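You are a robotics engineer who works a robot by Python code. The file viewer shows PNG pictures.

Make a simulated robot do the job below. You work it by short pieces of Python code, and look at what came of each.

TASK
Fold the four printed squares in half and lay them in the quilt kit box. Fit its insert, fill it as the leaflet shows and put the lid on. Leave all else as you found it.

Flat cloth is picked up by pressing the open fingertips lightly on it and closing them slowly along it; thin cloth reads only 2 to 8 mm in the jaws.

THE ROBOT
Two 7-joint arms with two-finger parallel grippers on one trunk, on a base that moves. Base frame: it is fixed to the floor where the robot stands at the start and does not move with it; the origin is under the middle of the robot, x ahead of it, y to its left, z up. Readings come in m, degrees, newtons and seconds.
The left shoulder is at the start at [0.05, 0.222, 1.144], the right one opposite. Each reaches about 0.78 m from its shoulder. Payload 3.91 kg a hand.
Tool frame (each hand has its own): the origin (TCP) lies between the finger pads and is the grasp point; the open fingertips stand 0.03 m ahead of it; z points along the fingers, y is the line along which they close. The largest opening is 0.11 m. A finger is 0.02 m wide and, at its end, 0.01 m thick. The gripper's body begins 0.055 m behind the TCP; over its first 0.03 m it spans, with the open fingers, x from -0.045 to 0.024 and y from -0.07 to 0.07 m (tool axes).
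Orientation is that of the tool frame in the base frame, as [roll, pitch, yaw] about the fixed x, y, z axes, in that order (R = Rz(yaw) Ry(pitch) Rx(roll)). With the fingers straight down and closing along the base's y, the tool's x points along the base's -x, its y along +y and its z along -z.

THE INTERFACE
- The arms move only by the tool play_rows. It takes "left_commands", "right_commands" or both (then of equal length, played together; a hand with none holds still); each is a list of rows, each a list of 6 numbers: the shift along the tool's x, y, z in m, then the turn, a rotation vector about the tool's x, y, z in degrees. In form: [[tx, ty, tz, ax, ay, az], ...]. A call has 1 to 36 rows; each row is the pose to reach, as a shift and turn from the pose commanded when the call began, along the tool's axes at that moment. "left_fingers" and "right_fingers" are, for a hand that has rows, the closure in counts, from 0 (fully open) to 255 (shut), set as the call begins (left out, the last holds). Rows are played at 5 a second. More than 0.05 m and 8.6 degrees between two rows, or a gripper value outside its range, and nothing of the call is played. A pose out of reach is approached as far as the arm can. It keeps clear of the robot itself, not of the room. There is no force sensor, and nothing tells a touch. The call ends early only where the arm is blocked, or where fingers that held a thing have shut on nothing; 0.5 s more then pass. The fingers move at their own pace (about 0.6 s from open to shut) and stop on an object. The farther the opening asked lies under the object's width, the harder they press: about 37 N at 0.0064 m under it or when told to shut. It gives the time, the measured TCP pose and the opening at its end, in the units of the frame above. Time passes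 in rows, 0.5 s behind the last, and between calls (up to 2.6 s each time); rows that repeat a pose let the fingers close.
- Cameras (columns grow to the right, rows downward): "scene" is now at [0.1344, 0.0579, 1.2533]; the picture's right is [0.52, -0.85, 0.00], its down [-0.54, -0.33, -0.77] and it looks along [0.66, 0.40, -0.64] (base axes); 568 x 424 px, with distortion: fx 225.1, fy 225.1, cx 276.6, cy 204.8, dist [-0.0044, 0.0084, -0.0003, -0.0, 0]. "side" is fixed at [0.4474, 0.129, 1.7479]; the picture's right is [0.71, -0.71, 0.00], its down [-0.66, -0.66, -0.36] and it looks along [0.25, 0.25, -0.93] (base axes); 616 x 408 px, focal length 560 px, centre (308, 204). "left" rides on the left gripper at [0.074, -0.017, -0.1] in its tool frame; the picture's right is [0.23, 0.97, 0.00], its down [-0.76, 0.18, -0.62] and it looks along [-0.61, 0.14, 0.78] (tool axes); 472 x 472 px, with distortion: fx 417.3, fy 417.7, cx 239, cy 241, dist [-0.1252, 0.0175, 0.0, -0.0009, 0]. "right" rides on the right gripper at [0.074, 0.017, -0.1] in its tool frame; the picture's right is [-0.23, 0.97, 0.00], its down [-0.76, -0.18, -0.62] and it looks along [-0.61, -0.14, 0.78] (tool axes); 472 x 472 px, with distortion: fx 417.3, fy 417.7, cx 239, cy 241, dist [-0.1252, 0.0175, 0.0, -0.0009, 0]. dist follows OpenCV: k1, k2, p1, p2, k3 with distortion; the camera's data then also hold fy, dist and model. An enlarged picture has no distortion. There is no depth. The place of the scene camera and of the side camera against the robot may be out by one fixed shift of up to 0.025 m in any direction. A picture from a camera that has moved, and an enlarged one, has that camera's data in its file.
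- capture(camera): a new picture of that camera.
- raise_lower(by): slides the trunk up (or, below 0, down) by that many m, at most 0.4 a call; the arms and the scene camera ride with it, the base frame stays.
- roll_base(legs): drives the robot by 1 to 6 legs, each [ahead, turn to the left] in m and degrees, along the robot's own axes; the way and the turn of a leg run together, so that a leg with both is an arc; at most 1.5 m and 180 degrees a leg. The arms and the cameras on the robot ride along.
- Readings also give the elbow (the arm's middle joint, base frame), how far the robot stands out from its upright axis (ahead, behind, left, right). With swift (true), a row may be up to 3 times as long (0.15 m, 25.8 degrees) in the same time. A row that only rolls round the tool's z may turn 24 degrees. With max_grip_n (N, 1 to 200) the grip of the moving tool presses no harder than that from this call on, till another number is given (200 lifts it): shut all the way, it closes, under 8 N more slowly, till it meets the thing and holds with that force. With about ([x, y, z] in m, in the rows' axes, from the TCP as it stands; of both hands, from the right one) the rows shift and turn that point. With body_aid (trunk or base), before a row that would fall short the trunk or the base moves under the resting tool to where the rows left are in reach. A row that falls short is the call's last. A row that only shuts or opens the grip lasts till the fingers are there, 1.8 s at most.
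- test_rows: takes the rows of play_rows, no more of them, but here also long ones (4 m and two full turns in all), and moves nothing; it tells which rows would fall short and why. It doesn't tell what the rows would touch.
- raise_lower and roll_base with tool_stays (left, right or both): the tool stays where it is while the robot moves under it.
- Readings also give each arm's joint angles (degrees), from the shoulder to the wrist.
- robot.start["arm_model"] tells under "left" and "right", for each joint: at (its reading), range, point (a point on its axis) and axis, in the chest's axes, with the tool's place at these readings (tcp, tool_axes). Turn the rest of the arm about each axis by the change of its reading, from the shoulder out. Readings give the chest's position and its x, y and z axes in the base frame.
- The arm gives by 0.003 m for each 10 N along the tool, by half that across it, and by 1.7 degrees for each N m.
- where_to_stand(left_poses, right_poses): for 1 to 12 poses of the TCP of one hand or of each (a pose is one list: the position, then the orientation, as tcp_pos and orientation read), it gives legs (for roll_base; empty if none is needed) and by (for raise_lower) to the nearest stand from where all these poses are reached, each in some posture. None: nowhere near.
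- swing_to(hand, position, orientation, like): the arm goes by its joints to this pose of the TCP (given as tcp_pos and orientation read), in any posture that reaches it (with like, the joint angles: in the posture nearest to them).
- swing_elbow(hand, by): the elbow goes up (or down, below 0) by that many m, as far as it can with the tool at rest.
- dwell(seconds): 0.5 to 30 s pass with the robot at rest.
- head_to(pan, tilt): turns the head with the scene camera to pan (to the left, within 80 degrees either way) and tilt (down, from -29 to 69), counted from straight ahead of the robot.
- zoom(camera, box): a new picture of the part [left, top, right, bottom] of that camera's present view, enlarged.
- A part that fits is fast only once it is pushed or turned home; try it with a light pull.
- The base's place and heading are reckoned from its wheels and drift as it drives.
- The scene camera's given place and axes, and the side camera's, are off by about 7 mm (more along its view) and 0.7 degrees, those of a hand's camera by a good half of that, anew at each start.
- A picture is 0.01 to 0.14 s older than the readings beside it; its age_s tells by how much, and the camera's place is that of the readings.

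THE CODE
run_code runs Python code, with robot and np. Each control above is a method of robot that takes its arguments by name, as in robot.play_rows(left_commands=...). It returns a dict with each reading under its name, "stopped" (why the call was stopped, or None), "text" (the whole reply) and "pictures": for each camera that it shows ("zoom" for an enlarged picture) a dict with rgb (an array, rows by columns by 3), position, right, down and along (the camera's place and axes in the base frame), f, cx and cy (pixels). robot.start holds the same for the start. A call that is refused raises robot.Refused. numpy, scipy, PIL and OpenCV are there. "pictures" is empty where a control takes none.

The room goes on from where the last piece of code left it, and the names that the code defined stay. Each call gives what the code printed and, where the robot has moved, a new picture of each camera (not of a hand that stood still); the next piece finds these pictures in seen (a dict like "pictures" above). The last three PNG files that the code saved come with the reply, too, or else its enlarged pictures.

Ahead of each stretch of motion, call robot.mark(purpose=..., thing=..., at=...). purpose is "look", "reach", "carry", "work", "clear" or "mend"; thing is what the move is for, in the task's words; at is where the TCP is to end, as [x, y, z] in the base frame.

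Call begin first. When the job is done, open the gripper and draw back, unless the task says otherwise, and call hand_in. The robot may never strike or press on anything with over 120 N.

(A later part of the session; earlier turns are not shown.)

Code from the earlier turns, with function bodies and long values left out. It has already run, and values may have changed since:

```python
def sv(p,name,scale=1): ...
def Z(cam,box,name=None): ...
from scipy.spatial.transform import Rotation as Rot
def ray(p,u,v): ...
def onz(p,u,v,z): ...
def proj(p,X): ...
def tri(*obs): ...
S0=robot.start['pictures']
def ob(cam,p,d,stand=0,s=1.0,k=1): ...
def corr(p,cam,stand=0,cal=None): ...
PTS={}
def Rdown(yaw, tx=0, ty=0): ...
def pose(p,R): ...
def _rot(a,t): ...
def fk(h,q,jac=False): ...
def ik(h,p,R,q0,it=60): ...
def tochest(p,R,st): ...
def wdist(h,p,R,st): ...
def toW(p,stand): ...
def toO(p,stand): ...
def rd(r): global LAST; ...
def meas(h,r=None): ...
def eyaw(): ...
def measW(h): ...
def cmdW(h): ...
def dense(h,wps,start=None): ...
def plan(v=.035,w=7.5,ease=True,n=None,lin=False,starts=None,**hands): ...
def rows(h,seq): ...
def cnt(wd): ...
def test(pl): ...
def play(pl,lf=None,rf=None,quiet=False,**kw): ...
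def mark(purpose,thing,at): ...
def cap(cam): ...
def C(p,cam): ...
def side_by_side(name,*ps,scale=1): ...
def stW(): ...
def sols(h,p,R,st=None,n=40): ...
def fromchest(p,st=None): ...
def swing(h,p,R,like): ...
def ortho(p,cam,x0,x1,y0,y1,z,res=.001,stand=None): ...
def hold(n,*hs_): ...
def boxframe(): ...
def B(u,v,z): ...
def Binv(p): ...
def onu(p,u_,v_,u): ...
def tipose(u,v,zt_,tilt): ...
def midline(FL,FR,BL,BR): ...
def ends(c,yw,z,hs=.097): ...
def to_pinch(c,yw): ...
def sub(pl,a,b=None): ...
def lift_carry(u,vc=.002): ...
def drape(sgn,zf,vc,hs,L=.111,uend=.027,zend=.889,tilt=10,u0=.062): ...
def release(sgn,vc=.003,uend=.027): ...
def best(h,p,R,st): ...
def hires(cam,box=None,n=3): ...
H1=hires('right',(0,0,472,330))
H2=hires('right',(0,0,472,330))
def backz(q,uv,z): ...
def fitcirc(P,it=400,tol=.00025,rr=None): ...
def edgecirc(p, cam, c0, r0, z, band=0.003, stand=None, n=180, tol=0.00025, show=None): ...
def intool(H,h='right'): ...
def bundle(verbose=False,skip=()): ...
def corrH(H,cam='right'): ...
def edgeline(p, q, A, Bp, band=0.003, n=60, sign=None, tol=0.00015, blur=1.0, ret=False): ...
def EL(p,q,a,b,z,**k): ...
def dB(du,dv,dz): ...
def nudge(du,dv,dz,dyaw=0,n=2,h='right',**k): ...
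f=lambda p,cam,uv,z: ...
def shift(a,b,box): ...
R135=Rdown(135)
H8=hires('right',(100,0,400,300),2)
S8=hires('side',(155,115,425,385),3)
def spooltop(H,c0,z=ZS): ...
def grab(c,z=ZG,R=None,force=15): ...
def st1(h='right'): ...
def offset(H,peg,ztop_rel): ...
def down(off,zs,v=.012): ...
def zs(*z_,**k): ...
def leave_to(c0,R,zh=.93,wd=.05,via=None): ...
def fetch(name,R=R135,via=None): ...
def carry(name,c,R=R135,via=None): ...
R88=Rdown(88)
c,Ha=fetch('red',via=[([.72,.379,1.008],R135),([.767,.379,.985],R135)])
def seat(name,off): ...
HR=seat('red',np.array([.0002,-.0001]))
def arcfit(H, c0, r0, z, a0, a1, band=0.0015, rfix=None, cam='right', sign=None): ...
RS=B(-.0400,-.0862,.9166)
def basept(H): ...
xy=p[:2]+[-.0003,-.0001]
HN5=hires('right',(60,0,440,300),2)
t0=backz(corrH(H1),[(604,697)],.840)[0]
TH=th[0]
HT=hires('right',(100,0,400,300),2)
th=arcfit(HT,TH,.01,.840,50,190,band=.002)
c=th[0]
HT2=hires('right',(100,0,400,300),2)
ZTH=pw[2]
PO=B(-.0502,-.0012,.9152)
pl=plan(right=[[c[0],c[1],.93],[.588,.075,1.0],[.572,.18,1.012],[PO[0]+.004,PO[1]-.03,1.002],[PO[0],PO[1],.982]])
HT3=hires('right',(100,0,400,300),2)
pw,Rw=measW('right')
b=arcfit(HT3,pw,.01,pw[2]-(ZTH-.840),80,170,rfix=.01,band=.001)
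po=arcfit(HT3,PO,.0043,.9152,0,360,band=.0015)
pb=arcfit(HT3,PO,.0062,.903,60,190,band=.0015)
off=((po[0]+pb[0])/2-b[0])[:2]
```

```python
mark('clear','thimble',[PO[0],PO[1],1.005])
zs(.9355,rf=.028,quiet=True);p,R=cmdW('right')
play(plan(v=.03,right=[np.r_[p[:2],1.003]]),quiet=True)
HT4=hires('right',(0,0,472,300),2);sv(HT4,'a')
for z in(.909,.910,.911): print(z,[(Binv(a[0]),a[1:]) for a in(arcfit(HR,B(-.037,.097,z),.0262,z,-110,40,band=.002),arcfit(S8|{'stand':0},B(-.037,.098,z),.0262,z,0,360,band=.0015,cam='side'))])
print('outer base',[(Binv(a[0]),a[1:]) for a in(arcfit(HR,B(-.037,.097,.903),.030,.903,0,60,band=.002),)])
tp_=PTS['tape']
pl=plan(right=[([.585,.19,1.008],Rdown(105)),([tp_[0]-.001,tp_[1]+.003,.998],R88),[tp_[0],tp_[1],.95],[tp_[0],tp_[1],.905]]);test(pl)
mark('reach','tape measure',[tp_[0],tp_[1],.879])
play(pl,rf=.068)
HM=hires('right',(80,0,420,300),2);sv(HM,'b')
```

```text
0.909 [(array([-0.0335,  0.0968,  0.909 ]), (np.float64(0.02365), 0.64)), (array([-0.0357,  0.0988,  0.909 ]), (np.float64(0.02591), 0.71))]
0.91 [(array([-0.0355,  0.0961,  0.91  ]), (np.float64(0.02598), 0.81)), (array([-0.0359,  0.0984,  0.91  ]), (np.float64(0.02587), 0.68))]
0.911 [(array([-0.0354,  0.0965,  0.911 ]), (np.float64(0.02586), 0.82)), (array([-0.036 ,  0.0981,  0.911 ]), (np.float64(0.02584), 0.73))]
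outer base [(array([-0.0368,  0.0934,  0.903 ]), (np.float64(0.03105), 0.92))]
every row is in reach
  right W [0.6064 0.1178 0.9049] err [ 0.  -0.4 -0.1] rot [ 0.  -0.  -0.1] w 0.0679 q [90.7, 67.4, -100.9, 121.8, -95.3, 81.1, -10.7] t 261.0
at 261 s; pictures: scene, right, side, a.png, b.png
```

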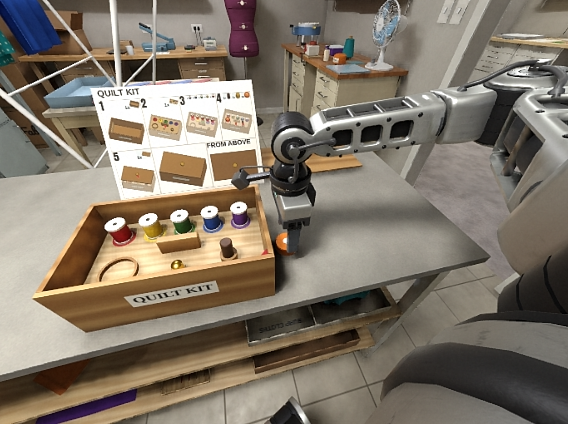

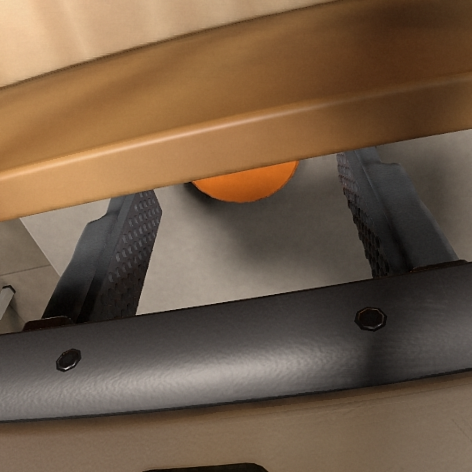

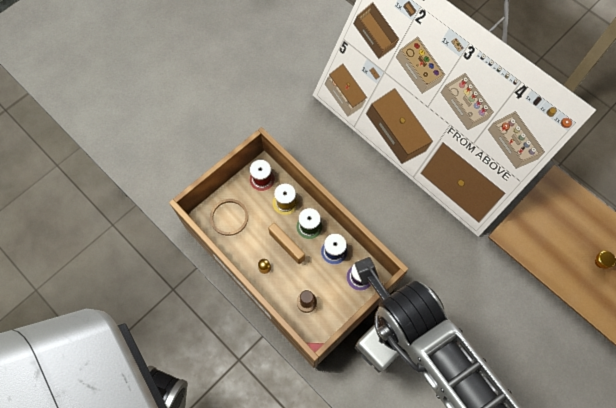

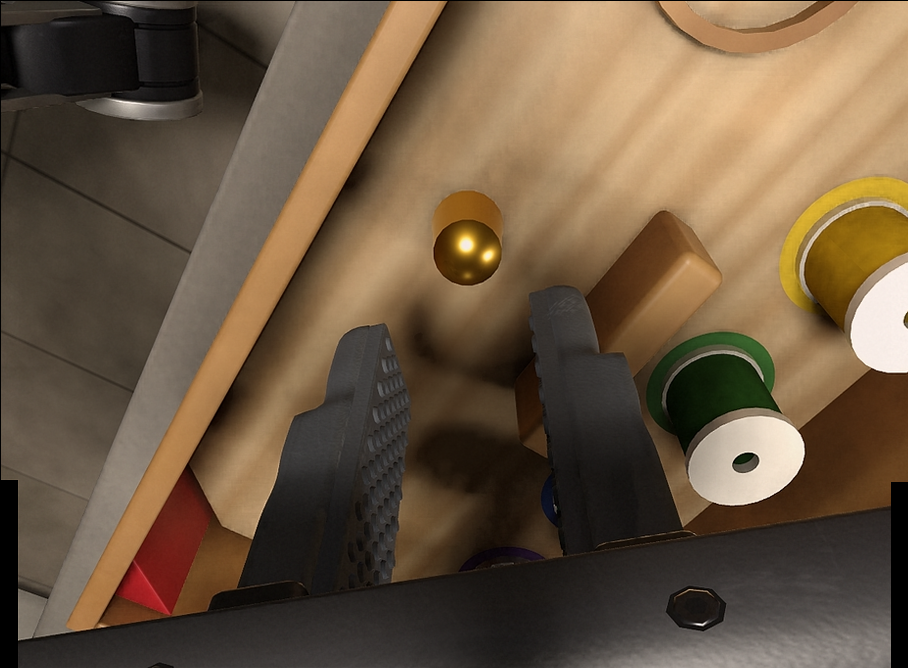

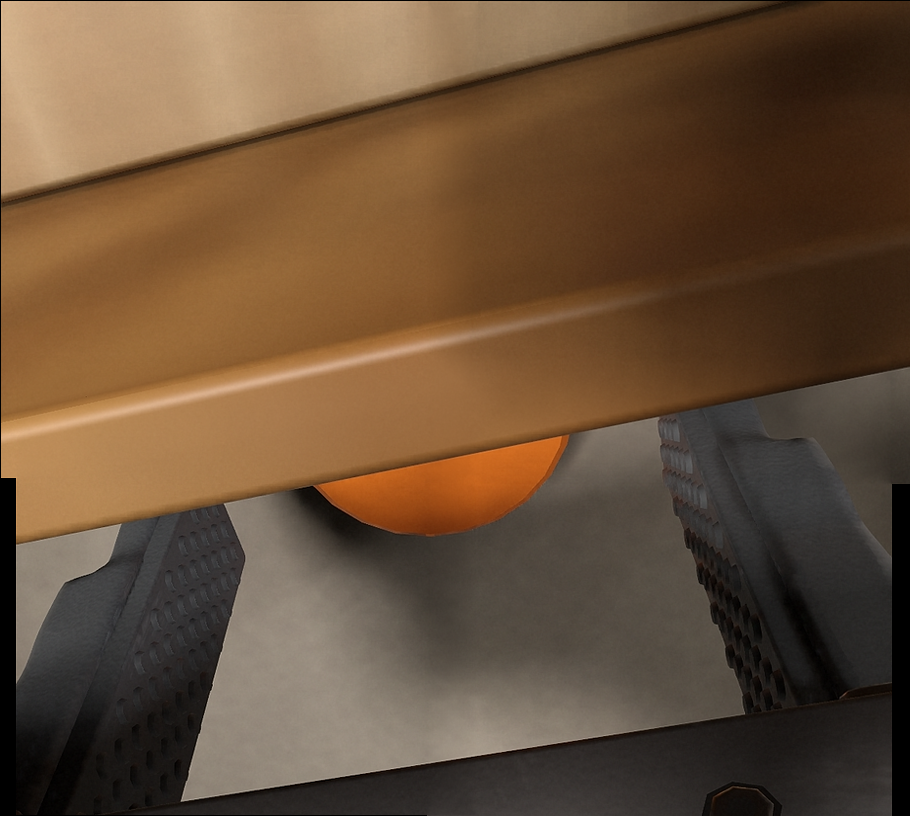

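```python
for z in(.856,.858,.860):
    print(z,'HT btn',arcfit(HT,tp_,.0075,z,170,350,band=.002),'rim',arcfit(HT,tp_,.0248,z-.001,220,320,band=.0012,rfix=.025),'HM',arcfit(HM,tp_,.025,z-.001,230,310,band=.002,rfix=.025),'Ha',arcfit(Ha,tp_,.025,z-.001,190,260,band=.002,rfix=.025))
print('base H1',arcfit(H1,tp_,.025,.840,-10,80,band=.002),'H2',arcfit(H2,tp_,.025,.840,-80,20,band=.002))
```

```text
0.856 HT btn (array([0.6064, 0.1188, 0.856 ]), np.float64(0.00812), 0.7) rim (array([0.606 , 0.1184, 0.855 ]), 0.025, 0.83) HM (array([0.6051, 0.1174, 0.855 ]), 0.025, 0.81) Ha (array([0.6091, 0.121 , 0.855 ]), 0.025, 1.0)
0.858 HT btn (array([0.6057, 0.1187, 0.858 ]), np.float64(0.00805), 0.67) rim (array([0.6053, 0.1186, 0.857 ]), 0.025, 0.84) HM (array([0.6054, 0.1187, 0.857 ]), 0.025, 0.89) Ha (array([0.6091, 0.121 , 0.857 ]), 0.025, 1.0)
0.86 HT btn (array([0.6051, 0.1186, 0.86  ]), np.float64(0.00796), 0.7) rim (array([0.6047, 0.1188, 0.859 ]), 0.025, 0.86) HM (array([0.6056, 0.12  , 0.859 ]), 0.025, 0.88) Ha (array([0.6091, 0.121 , 0.859 ]), 0.025, 1.0)
base H1 (array([0.6047, 0.1187, 0.84  ]), np.float64(0.02514), 0.92) H2 (array([0.6051, 0.1188, 0.84  ]), np.float64(0.02475), 0.66)
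at 261 s; pictures: none, as the robot has not moved
```

```python
c=np.array([.6053,.1187,0]);grab(c,z=.879,force=15);ZTP=measW('right')[0][2]
RL=B(-.0355,.0968,.91)
pl=plan(right=[[c[0],c[1],.95],([c[0]-.002,c[1]+.012,1.01],R88),([.58,.28,1.018],Rdown(115)),([RL[0],RL[1]-.02,1.008],R135),[RL[0],RL[1],.99]]);test(pl)
mark('carry','tape measure',[RL[0],RL[1],.9425])
play(pl)
HM2=hires('right',(80,0,420,300),2);sv(HM2,'a')
```

```text
right W [0.6052 0.1183 0.8787] err [-0.1 -0.4 -0.3] rot [ 0.1 -0.1 -0. ] w 0.0489 q [87.2, 66.5, -102.4, 120.9, -98.7, 77.8, -10.2] t 264.0
every row is in reach
  right W [0.5677 0.4224 0.9896] err [ 0.1  0.5 -0.4] rot [ 0.   0.1 -0.1] w 0.0489 q [97.0, 8.0, -92.4, 82.4, -82.9, 89.4, -38.5] t 267.2
at 267 s; pictures: scene, right, side, a.png
```

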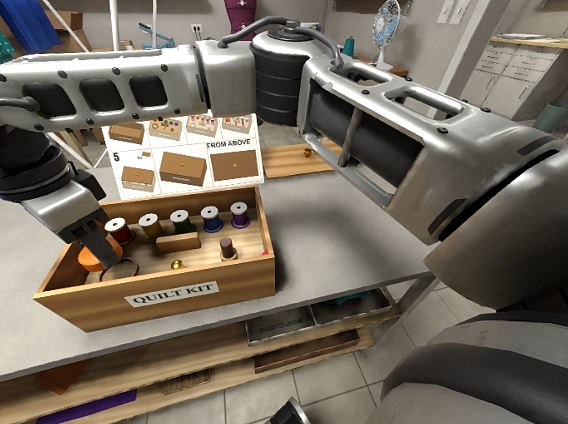

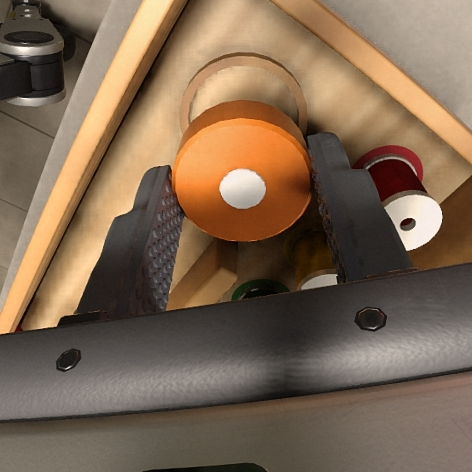

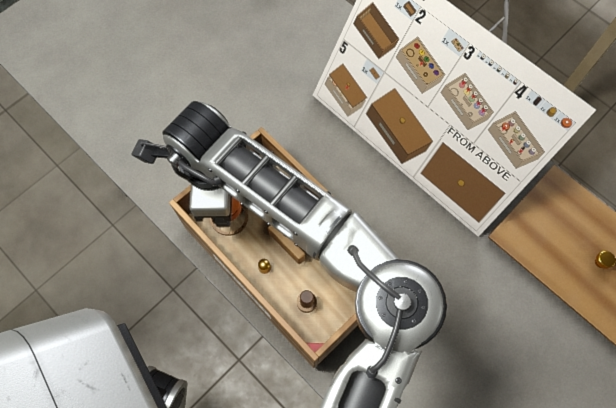

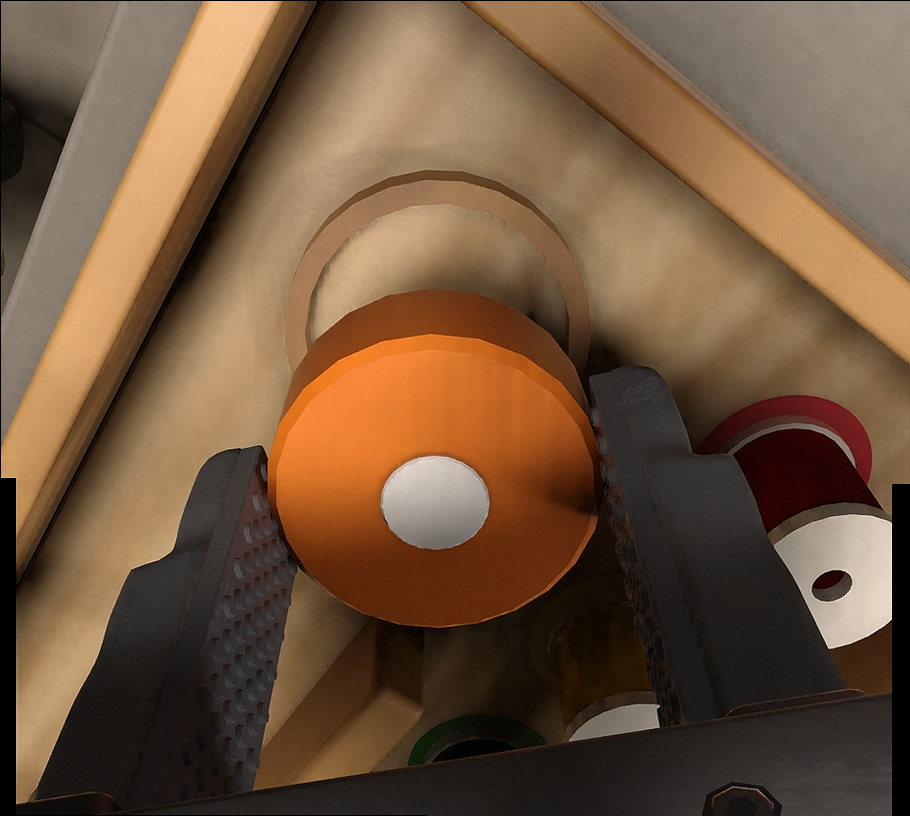

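```python
def tapeoff(H):
    pw,_=measW('right');dz=pw[2]-ZTP
    b=arcfit(H,pw,.025,.840+dz,75,175,rfix=.025,band=.002);bt=arcfit(H,pw,.008,.8588+dz,0,360,band=.0015)
    ri=arcfit(H,RL,.0259,.910,35,210,band=.0015,rfix=.0259);ro=arcfit(H,RL,.030,.903,75,170,band=.001)
    print(pw,'\n',b,bt,'\n',ri,ro);return (ri[0]-(b[0]+bt[0])/2)[:2]
off=tapeoff(HM2);print(off);assert np.linalg.norm(off)<.003
down(off,[.953])
HM3=hires('right',(110,50,370,260),2);sv(HM3,'a');print(tapeoff(HM3))
```

```text
[0.5677 0.4224 0.9896] 
 (array([0.5679, 0.4221, 0.9509]), 0.025, 0.94) (array([0.5682, 0.4217, 0.9697]), np.float64(0.00809), 0.96) 
 (array([0.5683, 0.4222, 0.91  ]), 0.0259, 0.71) (array([0.5683, 0.4222, 0.903 ]), np.float64(0.02992), 0.96)
[0.0002 0.0003]
  right W [0.5679 0.4222 0.9525] err [ 0.1 -0.  -0.5] rot [ 0.   0.1 -0. ] w 0.0489 q [93.5, 8.1, -94.9, 82.8, -85.9, 86.0, -38.1] t 268.5
[0.5679 0.4222 0.9525] 
 (array([0.5681, 0.4219, 0.9138]), 0.025, 0.98) (array([0.5684, 0.4215, 0.9326]), np.float64(0.00808), 0.91) 
 (array([0.5678, 0.4217, 0.91  ]), 0.0259, 0.6) (array([0.5677, 0.4219, 0.903 ]), np.float64(0.02981), 0.98)
[-0.0005 -0.    ]
at 269 s; pictures: scene, right, side, a.png
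```

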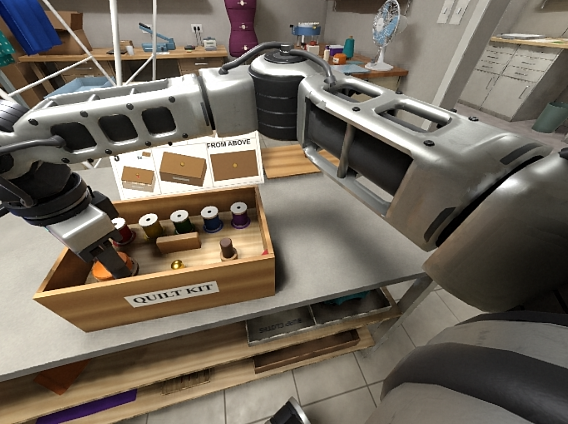

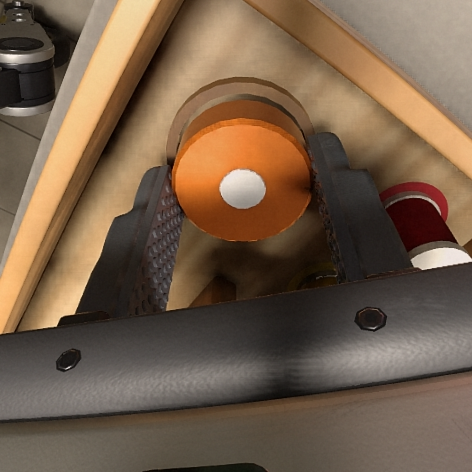

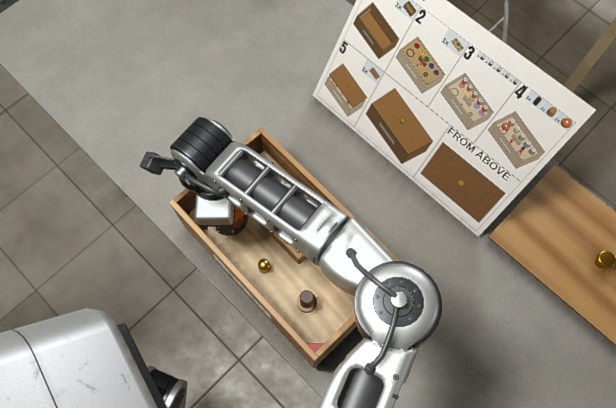

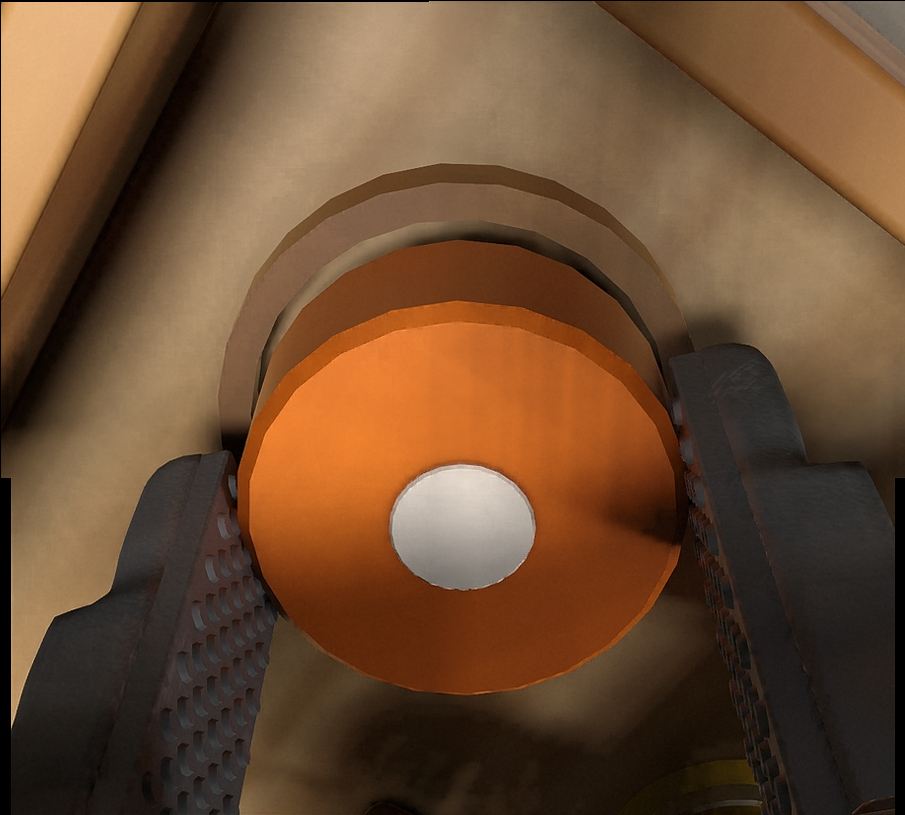

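```python
p,R=cmdW('right');xy=p[:2]+[-.0004,0]
z0=Z('right',[160,70,330,250])
play({'right':[(np.r_[xy,z],R) for z in(.951,.948,.945)]})
assert (measW('right')[0]-cmdW('right')[0])[2]<.0012
zs(.942,.9385)
z1=Z('right',[160,70,330,250]);print(shift(z0,z1,(140,240,310,390)));side_by_side('a',z0,z1)
```

```text
right W [0.5673 0.4223 0.9451] err [-0.1  0.1  0.1] rot [ 0.   0.1 -0. ] w 0.0489 q [92.8, 8.0, -95.3, 82.8, -86.6, 85.3, -38.0] t 269.5
  right W [0.5674 0.4223 0.9426] err [-0.   0.1  4.1] rot [ 0.   0.1 -0. ] w 0.0489 q [92.5, 7.9, -95.5, 82.7, -86.8, 85.1, -38.1] t 270.0
[ 0.01 -0.09]
at 270 s; pictures: scene, right, side, a.png
```

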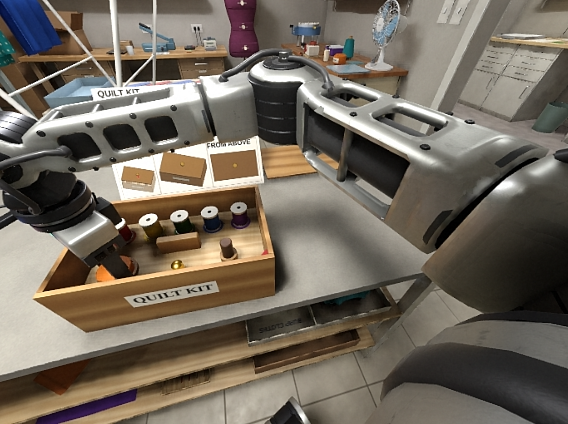

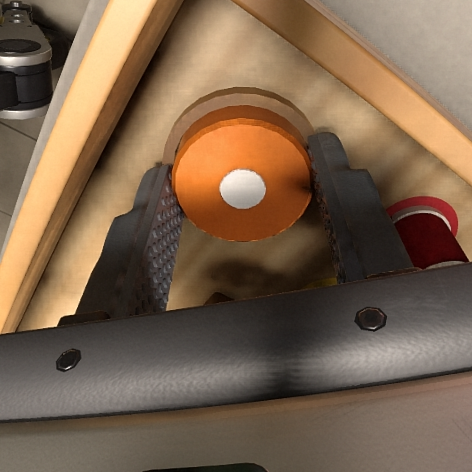

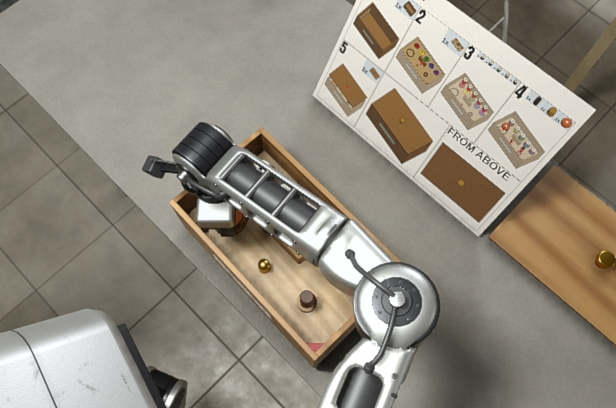

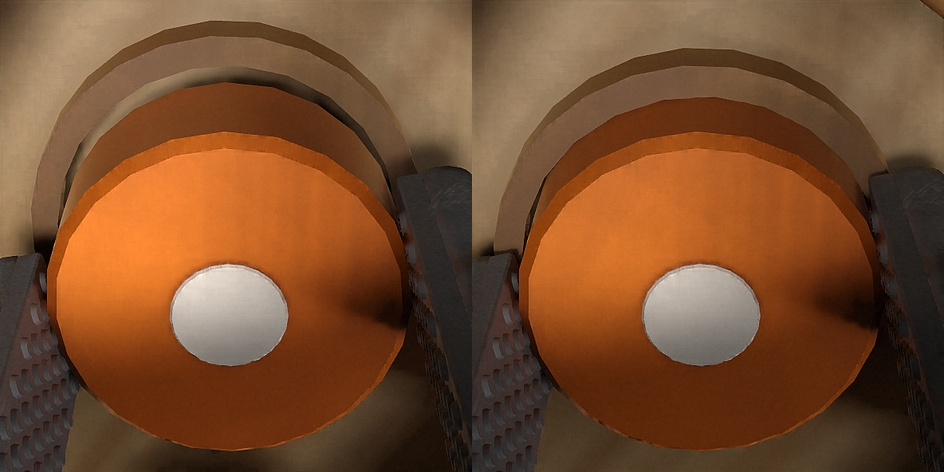

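```python
mark('clear','tape measure',[RL[0],RL[1],1.005])
zs(.9425,rf=.058,quiet=True)
play(plan(v=.03,right=[np.r_[xy,1.005]]),quiet=True)
HM4=hires('right',(40,0,440,300),2);sv(HM4,'a')
KN=PTS['knob'];print(KN,PTS['lidFL'],PTS['lidFR'],PTS['lidBR'])
for yaw,tl in[(172,-27),(172,-31),(165,-31),(160,-33),(-8,30)]:
    Rk=Rdown(yaw,0,tl);Rb=Rot.from_euler('z',-1.3,degrees=True)*Rk;o={}
    for k,(p,R) in dict(grip=(np.r_[KN[:2],.869]-Rk.apply([0,0,.019]),Rk),up=(np.r_[KN[:2],.90]-Rk.apply([0,0,.019]),Rk),mid=([.75,0,1.03],Rk),box=(B(0,0,1.0)-Rb.apply([0,0,.019]),Rb)).items():
        b=best('right',p,R,stW());o[k]=None if b is None else (b[0].round().astype(int).tolist(),round(b[2][2],2))
    print(yaw,tl,o)
```

```text
[ 0.9497 -0.0483  0.8756] [0.8582 0.1094 0.8514] [ 0.8549 -0.2064  0.8514] [ 1.0421 -0.2096  0.8514]
172 -27 {'grip': ([83, 48, -100, 38, -92, 52, -156], np.float64(-0.03)), 'up': ([87, 50, -99, 40, -94, 56, -155], np.float64(-0.02)), 'mid': ([109, 80, -100, 110, -108, 83, -120], np.float64(0.02)), 'box': ([108, 21, -101, 111, -99, 94, -59], np.float64(0.09))}
172 -31 {'grip': ([84, 52, -103, 45, -96, 47, -149], np.float64(-0.02)), 'up': ([88, 53, -103, 48, -97, 51, -149], np.float64(-0.01)), 'mid': ([104, 82, -96, 113, -112, 82, -118], np.float64(0.01)), 'box': ([109, 19, -102, 113, -102, 95, -57], np.float64(0.09))}
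165 -31 {'grip': ([85, 50, -104, 45, -100, 49, -139], np.float64(-0.02)), 'up': ([88, 52, -104, 47, -101, 53, -139], np.float64(-0.01)), 'mid': ([110, 80, -102, 113, -113, 85, -110], np.float64(0.02)), 'box': ([109, 17, -102, 109, -99, 98, -51], np.float64(0.09))}
160 -33 {'grip': ([84, 50, -104, 47, -106, 50, -129], np.float64(-0.02)), 'up': ([88, 52, -104, 49, -106, 54, -130], np.float64(-0.01)), 'mid': ([110, 79, -104, 113, -116, 86, -103], np.float64(0.02)), 'box': ([109, 15, -103, 108, -99, 100, -47], np.float64(0.09))}
-8 30 {'grip': ([81, 51, -96, 43, -99, 50, 29], np.float64(-0.03)), 'up': ([82, 53, -90, 46, -103, 56, 29], np.float64(-0.03)), 'mid': ([102, 82, -93, 112, -111, 83, 61], np.float64(0.01)), 'box': ([107, 20, -100, 112, -102, 97, 122], np.float64(0.08))}
at 272 s; pictures: scene, right, side, a.png
```

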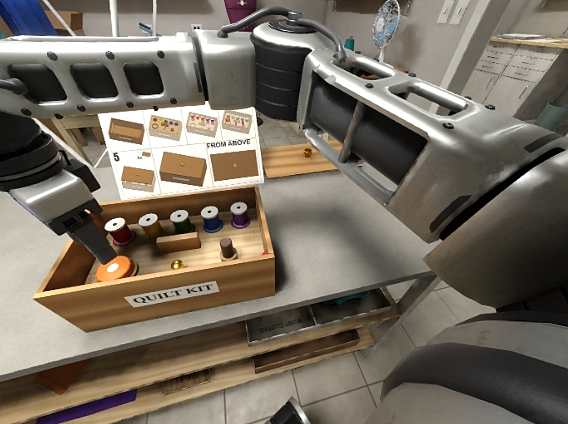

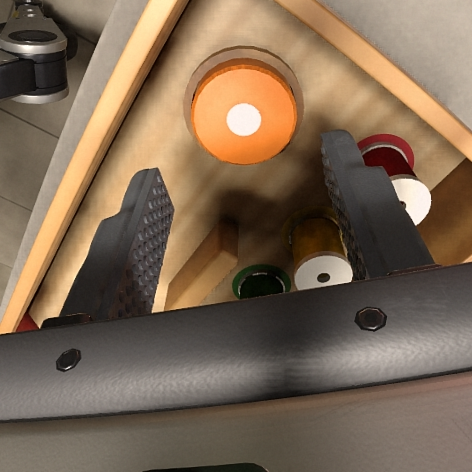

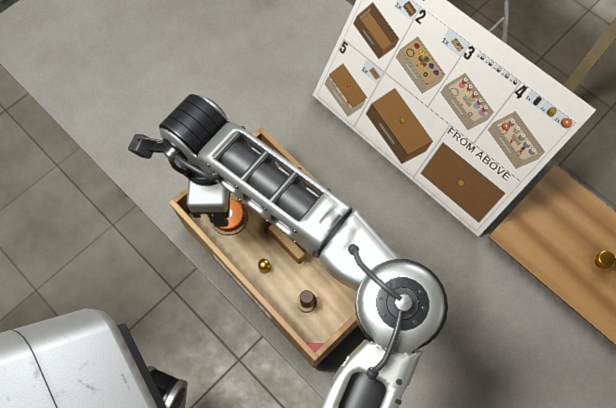

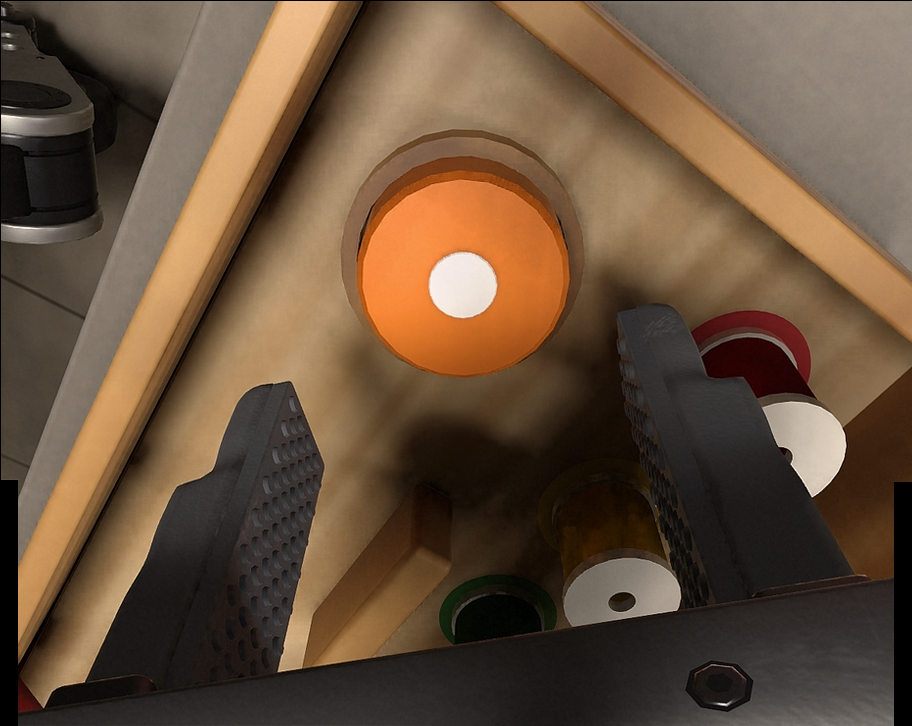

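```python
RK=Rdown(170,0,-27);gk=np.r_[KN[:2],.869]-RK.apply([0,0,.019])
pre=gk-RK.apply([0,0,.05])
mid=np.array([.80,-.015,.955])
test(plan(right=[([.65,.17,1.02],Rdown(152,0,-10)),(mid,RK),(pre,RK),(gk,RK)]))
mark('reach','lid',gk)
play(plan(right=[([.65,.17,1.02],Rdown(152,0,-10)),(mid,RK)]),rf=.05)
HL1=hires('right',(0,0,472,330));sv(HL1,'a')
S9=hires('side',(155,115,425,385),3);sv(S9,'b')
play(plan(v=.03,right=[(pre+[-.03,.006,.012],RK),(pre,RK)]))
HL2=hires('right',(0,0,472,330));sv(HL2,'c')
```

```text
every row is in reach
  right W [ 0.8004 -0.015   0.9545] err [ 0.4 -0.  -0.5] rot [ 0.1 -0.1  0.1] w 0.0499 q [94.5, 75.5, -99.2, 97.1, -112.6, 69.9, -120.7] t 275.9
  right W [ 0.9189 -0.0427  0.9305] err [0.  0.1 0. ] rot [ 0.1 -0.   0.1] w 0.0499 q [89.8, 55.9, -100.1, 53.9, -99.5, 58.8, -144.5] t 277.5
at 277 s; pictures: scene, right, side, a.png, b.png, c.png
```

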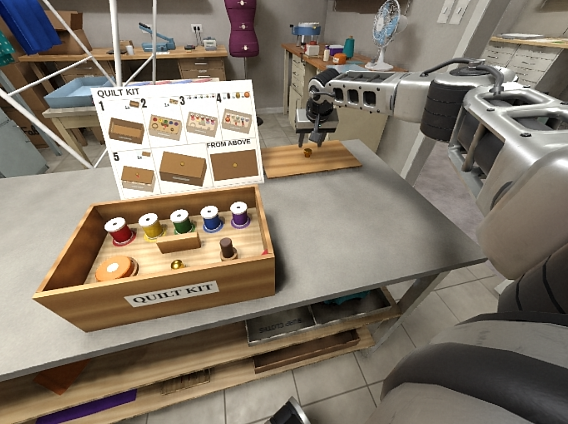

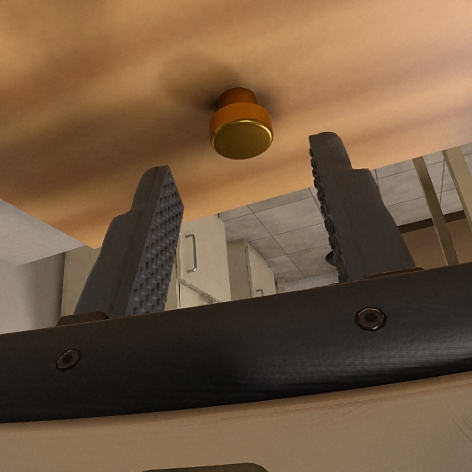

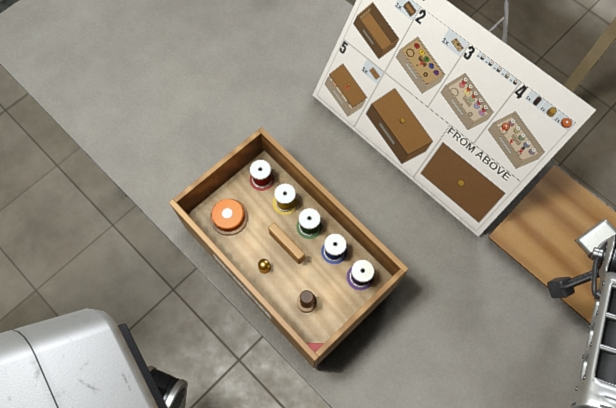

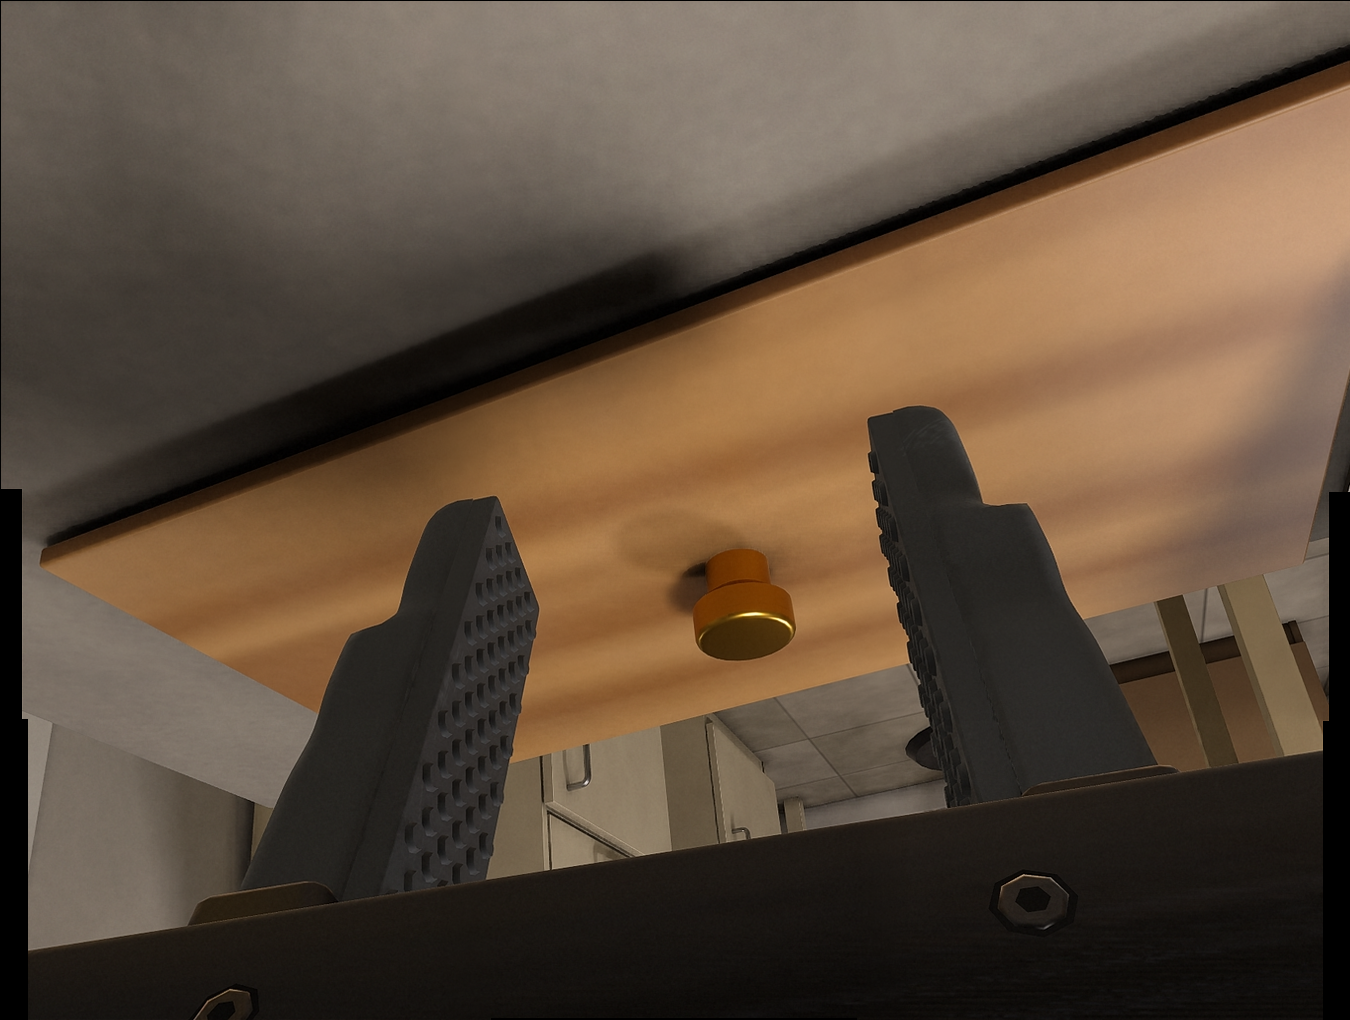

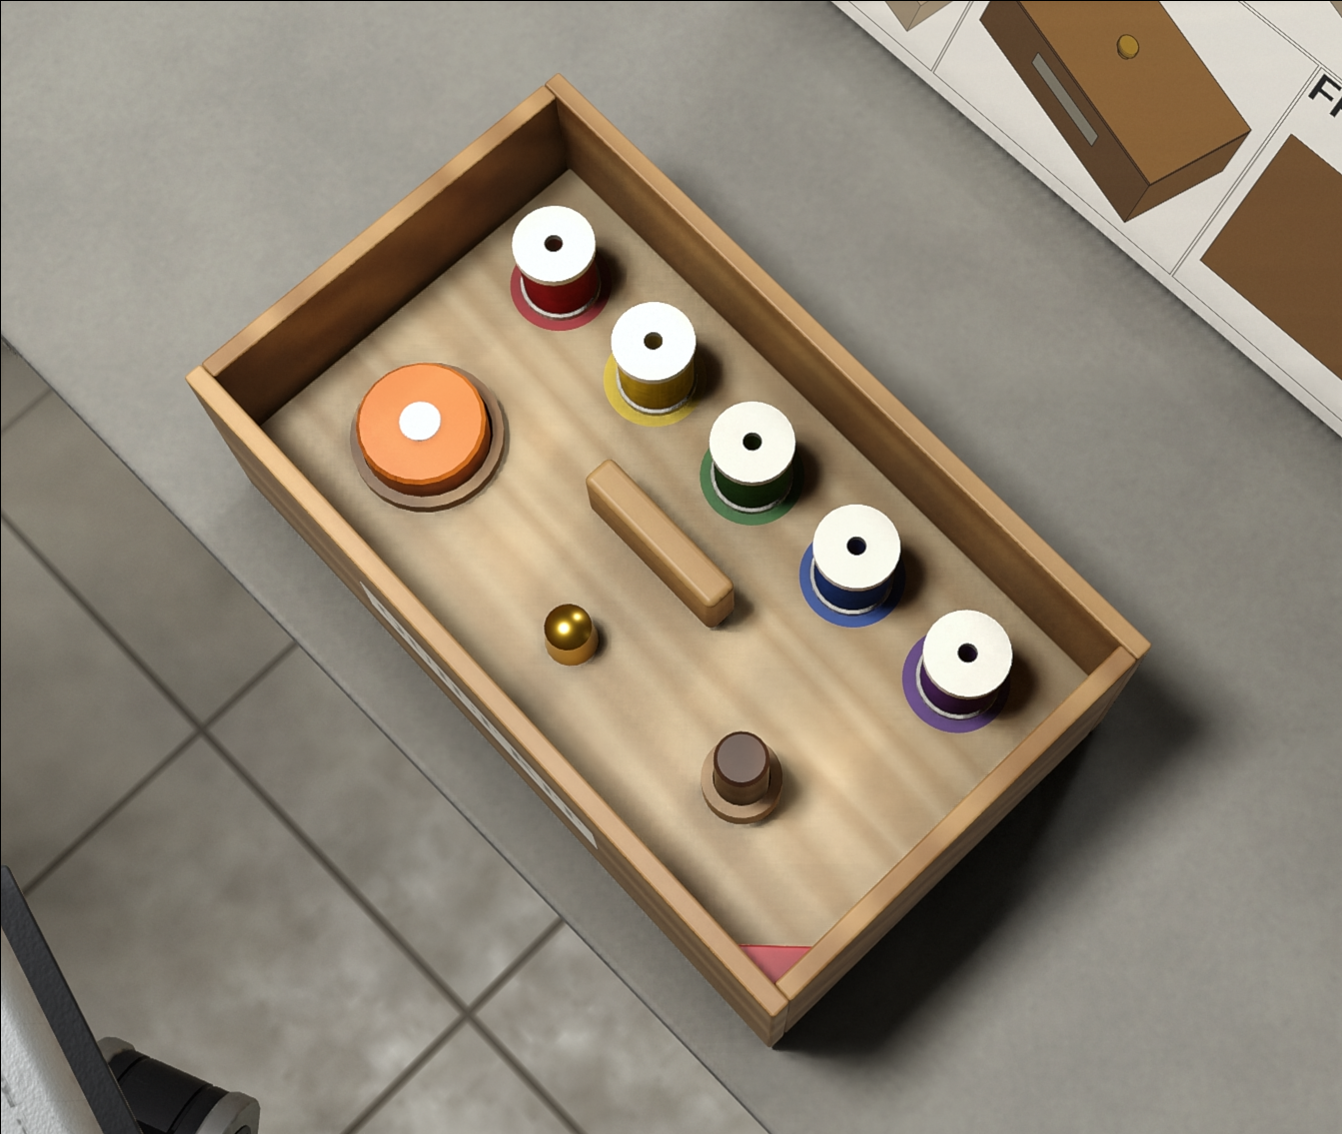

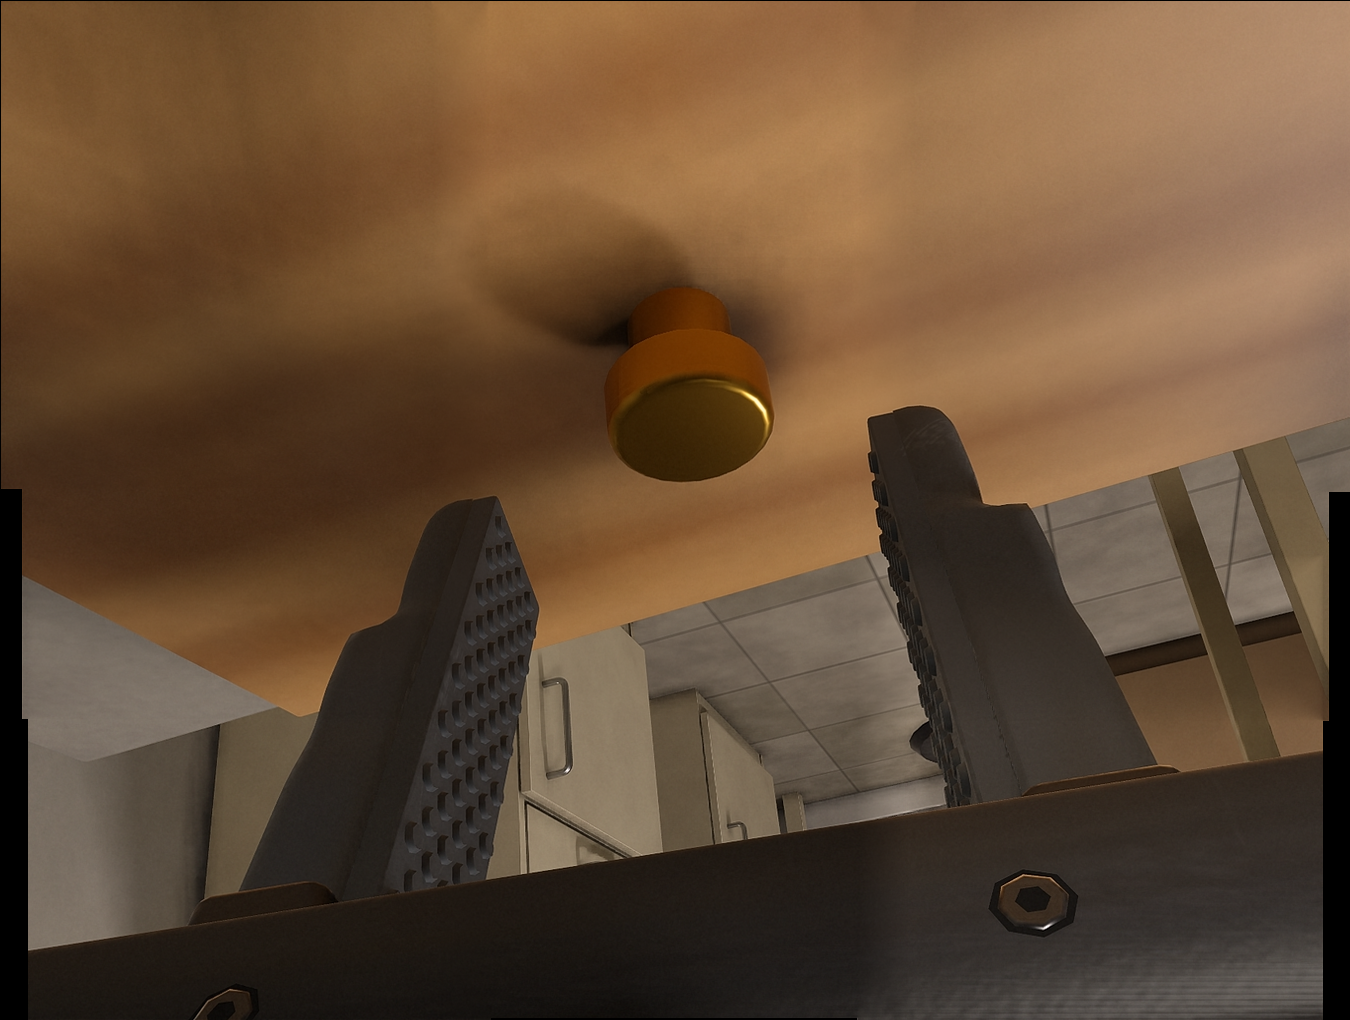

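```python
qa,qb=corrH(HL1),corrH(HL2)
print(tri((qa,746,638),(qb,691,432)),tri((qa,746,638),(qb,691,432),(corr(S0['side'],'side'),605.8,258.3)))
for z in(.850,.851,.852): print(z,backz(qa,[(40,564),(1303,561)],z),backz(qb,[(300,716)],z))
for z in(.850,.851,.852): print(z,'neck',arcfit(HL2,KN,.008,z,110,230,band=.002),arcfit(HL1,KN,.008,z,110,230,band=.002))
for z in(.862,.864,.866): print(z,'head bottom',arcfit(HL2,KN,.013,z,110,230,band=.002),arcfit(HL1,KN,.013,z,110,230,band=.002))
print(edgeline(HL1,qa,[.856,-.18,.851],[.858,.03,.851],band=.002),edgeline(HL1,qa,[1.042,-.07,.851],[1.044,.02,.851],band=.004))
```

```text
(array([ 0.9473, -0.0488,  0.8763]), [0.0001, 0.0001]) (array([ 0.9499, -0.0489,  0.8746]), [0.0008, 0.0006, 0.0013])
0.85 [[ 0.8572 -0.2084  0.85  ]
 [ 1.0432  0.1087  0.85  ]] [[ 1.0445 -0.2091  0.85  ]]
0.851 [[ 0.8562 -0.207   0.851 ]
 [ 1.0411  0.1082  0.851 ]] [[ 1.0428 -0.2077  0.851 ]]
0.852 [[ 0.8552 -0.2056  0.852 ]
 [ 1.0389  0.1077  0.852 ]] [[ 1.0411 -0.2062  0.852 ]]
0.85 neck (array([ 0.9506, -0.0497,  0.85  ]), np.float64(0.00911), 0.96) (array([ 0.9519, -0.0503,  0.85  ]), np.float64(0.00914), 0.8)
0.851 neck (array([ 0.9496, -0.0494,  0.851 ]), np.float64(0.00907), 0.97) (array([ 0.9503, -0.0499,  0.851 ]), np.float64(0.00902), 0.77)
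0.852 neck (array([ 0.9487, -0.0491,  0.852 ]), np.float64(0.00902), 0.9) (array([ 0.9487, -0.0494,  0.852 ]), np.float64(0.00897), 0.72)
0.862 head bottom (array([ 0.9563, -0.0493,  0.862 ]), np.float64(0.01775), 0.47) (array([ 0.9555, -0.049 ,  0.862 ]), np.float64(0.01565), 0.38)
0.864 head bottom (array([ 0.9507, -0.0497,  0.864 ]), np.float64(0.01412), 0.97) (array([ 0.9521, -0.0503,  0.864 ]), np.float64(0.01414), 0.66)
0.866 head bottom (array([ 0.9485, -0.0491,  0.866 ]), np.float64(0.01392), 0.96) (array([ 0.9487, -0.0494,  0.866 ]), np.float64(0.01401), 0.66)
(array([ 0.8572, -0.18  ,  0.851 ]), array([0.8568, 0.03  , 0.851 ]), np.float64(0.63)) (array([ 1.0432, -0.07  ,  0.851 ]), array([1.0435, 0.02  , 0.851 ]), np.float64(0.43))
at 277 s; pictures: none, as the robot has not moved
```

```python
KC=np.array([.9492,-.0493,.8705]);gk=KC-RK.apply([0,0,.0175])
play(plan(v=.018,right=[gk-RK.apply([0,0,.025]),gk]),quiet=True)
play(hold(5,'right'),rf=0,max_grip_n=37)
HL3=hires('right',(0,0,472,330));pg,Rg=measW('right')
mark('carry','lid',B(0,0,1.0))
play(plan(v=.015,right=[gk+[-.003,-.003,.015],gk+[-.015,-.010,.04]]))
HL4=hires('right',(0,0,472,330));side_by_side('a',HL3,HL4,scale=.7)
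```

```text
right W [ 0.9416 -0.0479  0.8857] err [ 0.2  0.  -0.4] rot [-0.  -0.   0.1] w 0.027 q [82.5, 47.6, -97.8, 36.8, -94.1, 53.1, -153.6] t 280.2
  right W [ 0.9265 -0.0578  0.9257] err [ 0.2  0.1 -0.4] rot [ 0.1 -0.   0.1] w 0.027 q [88.3, 54.9, -98.7, 48.8, -97.7, 57.9, -149.0] t 281.6
at 282 s; pictures: scene, right, side, a.png
```

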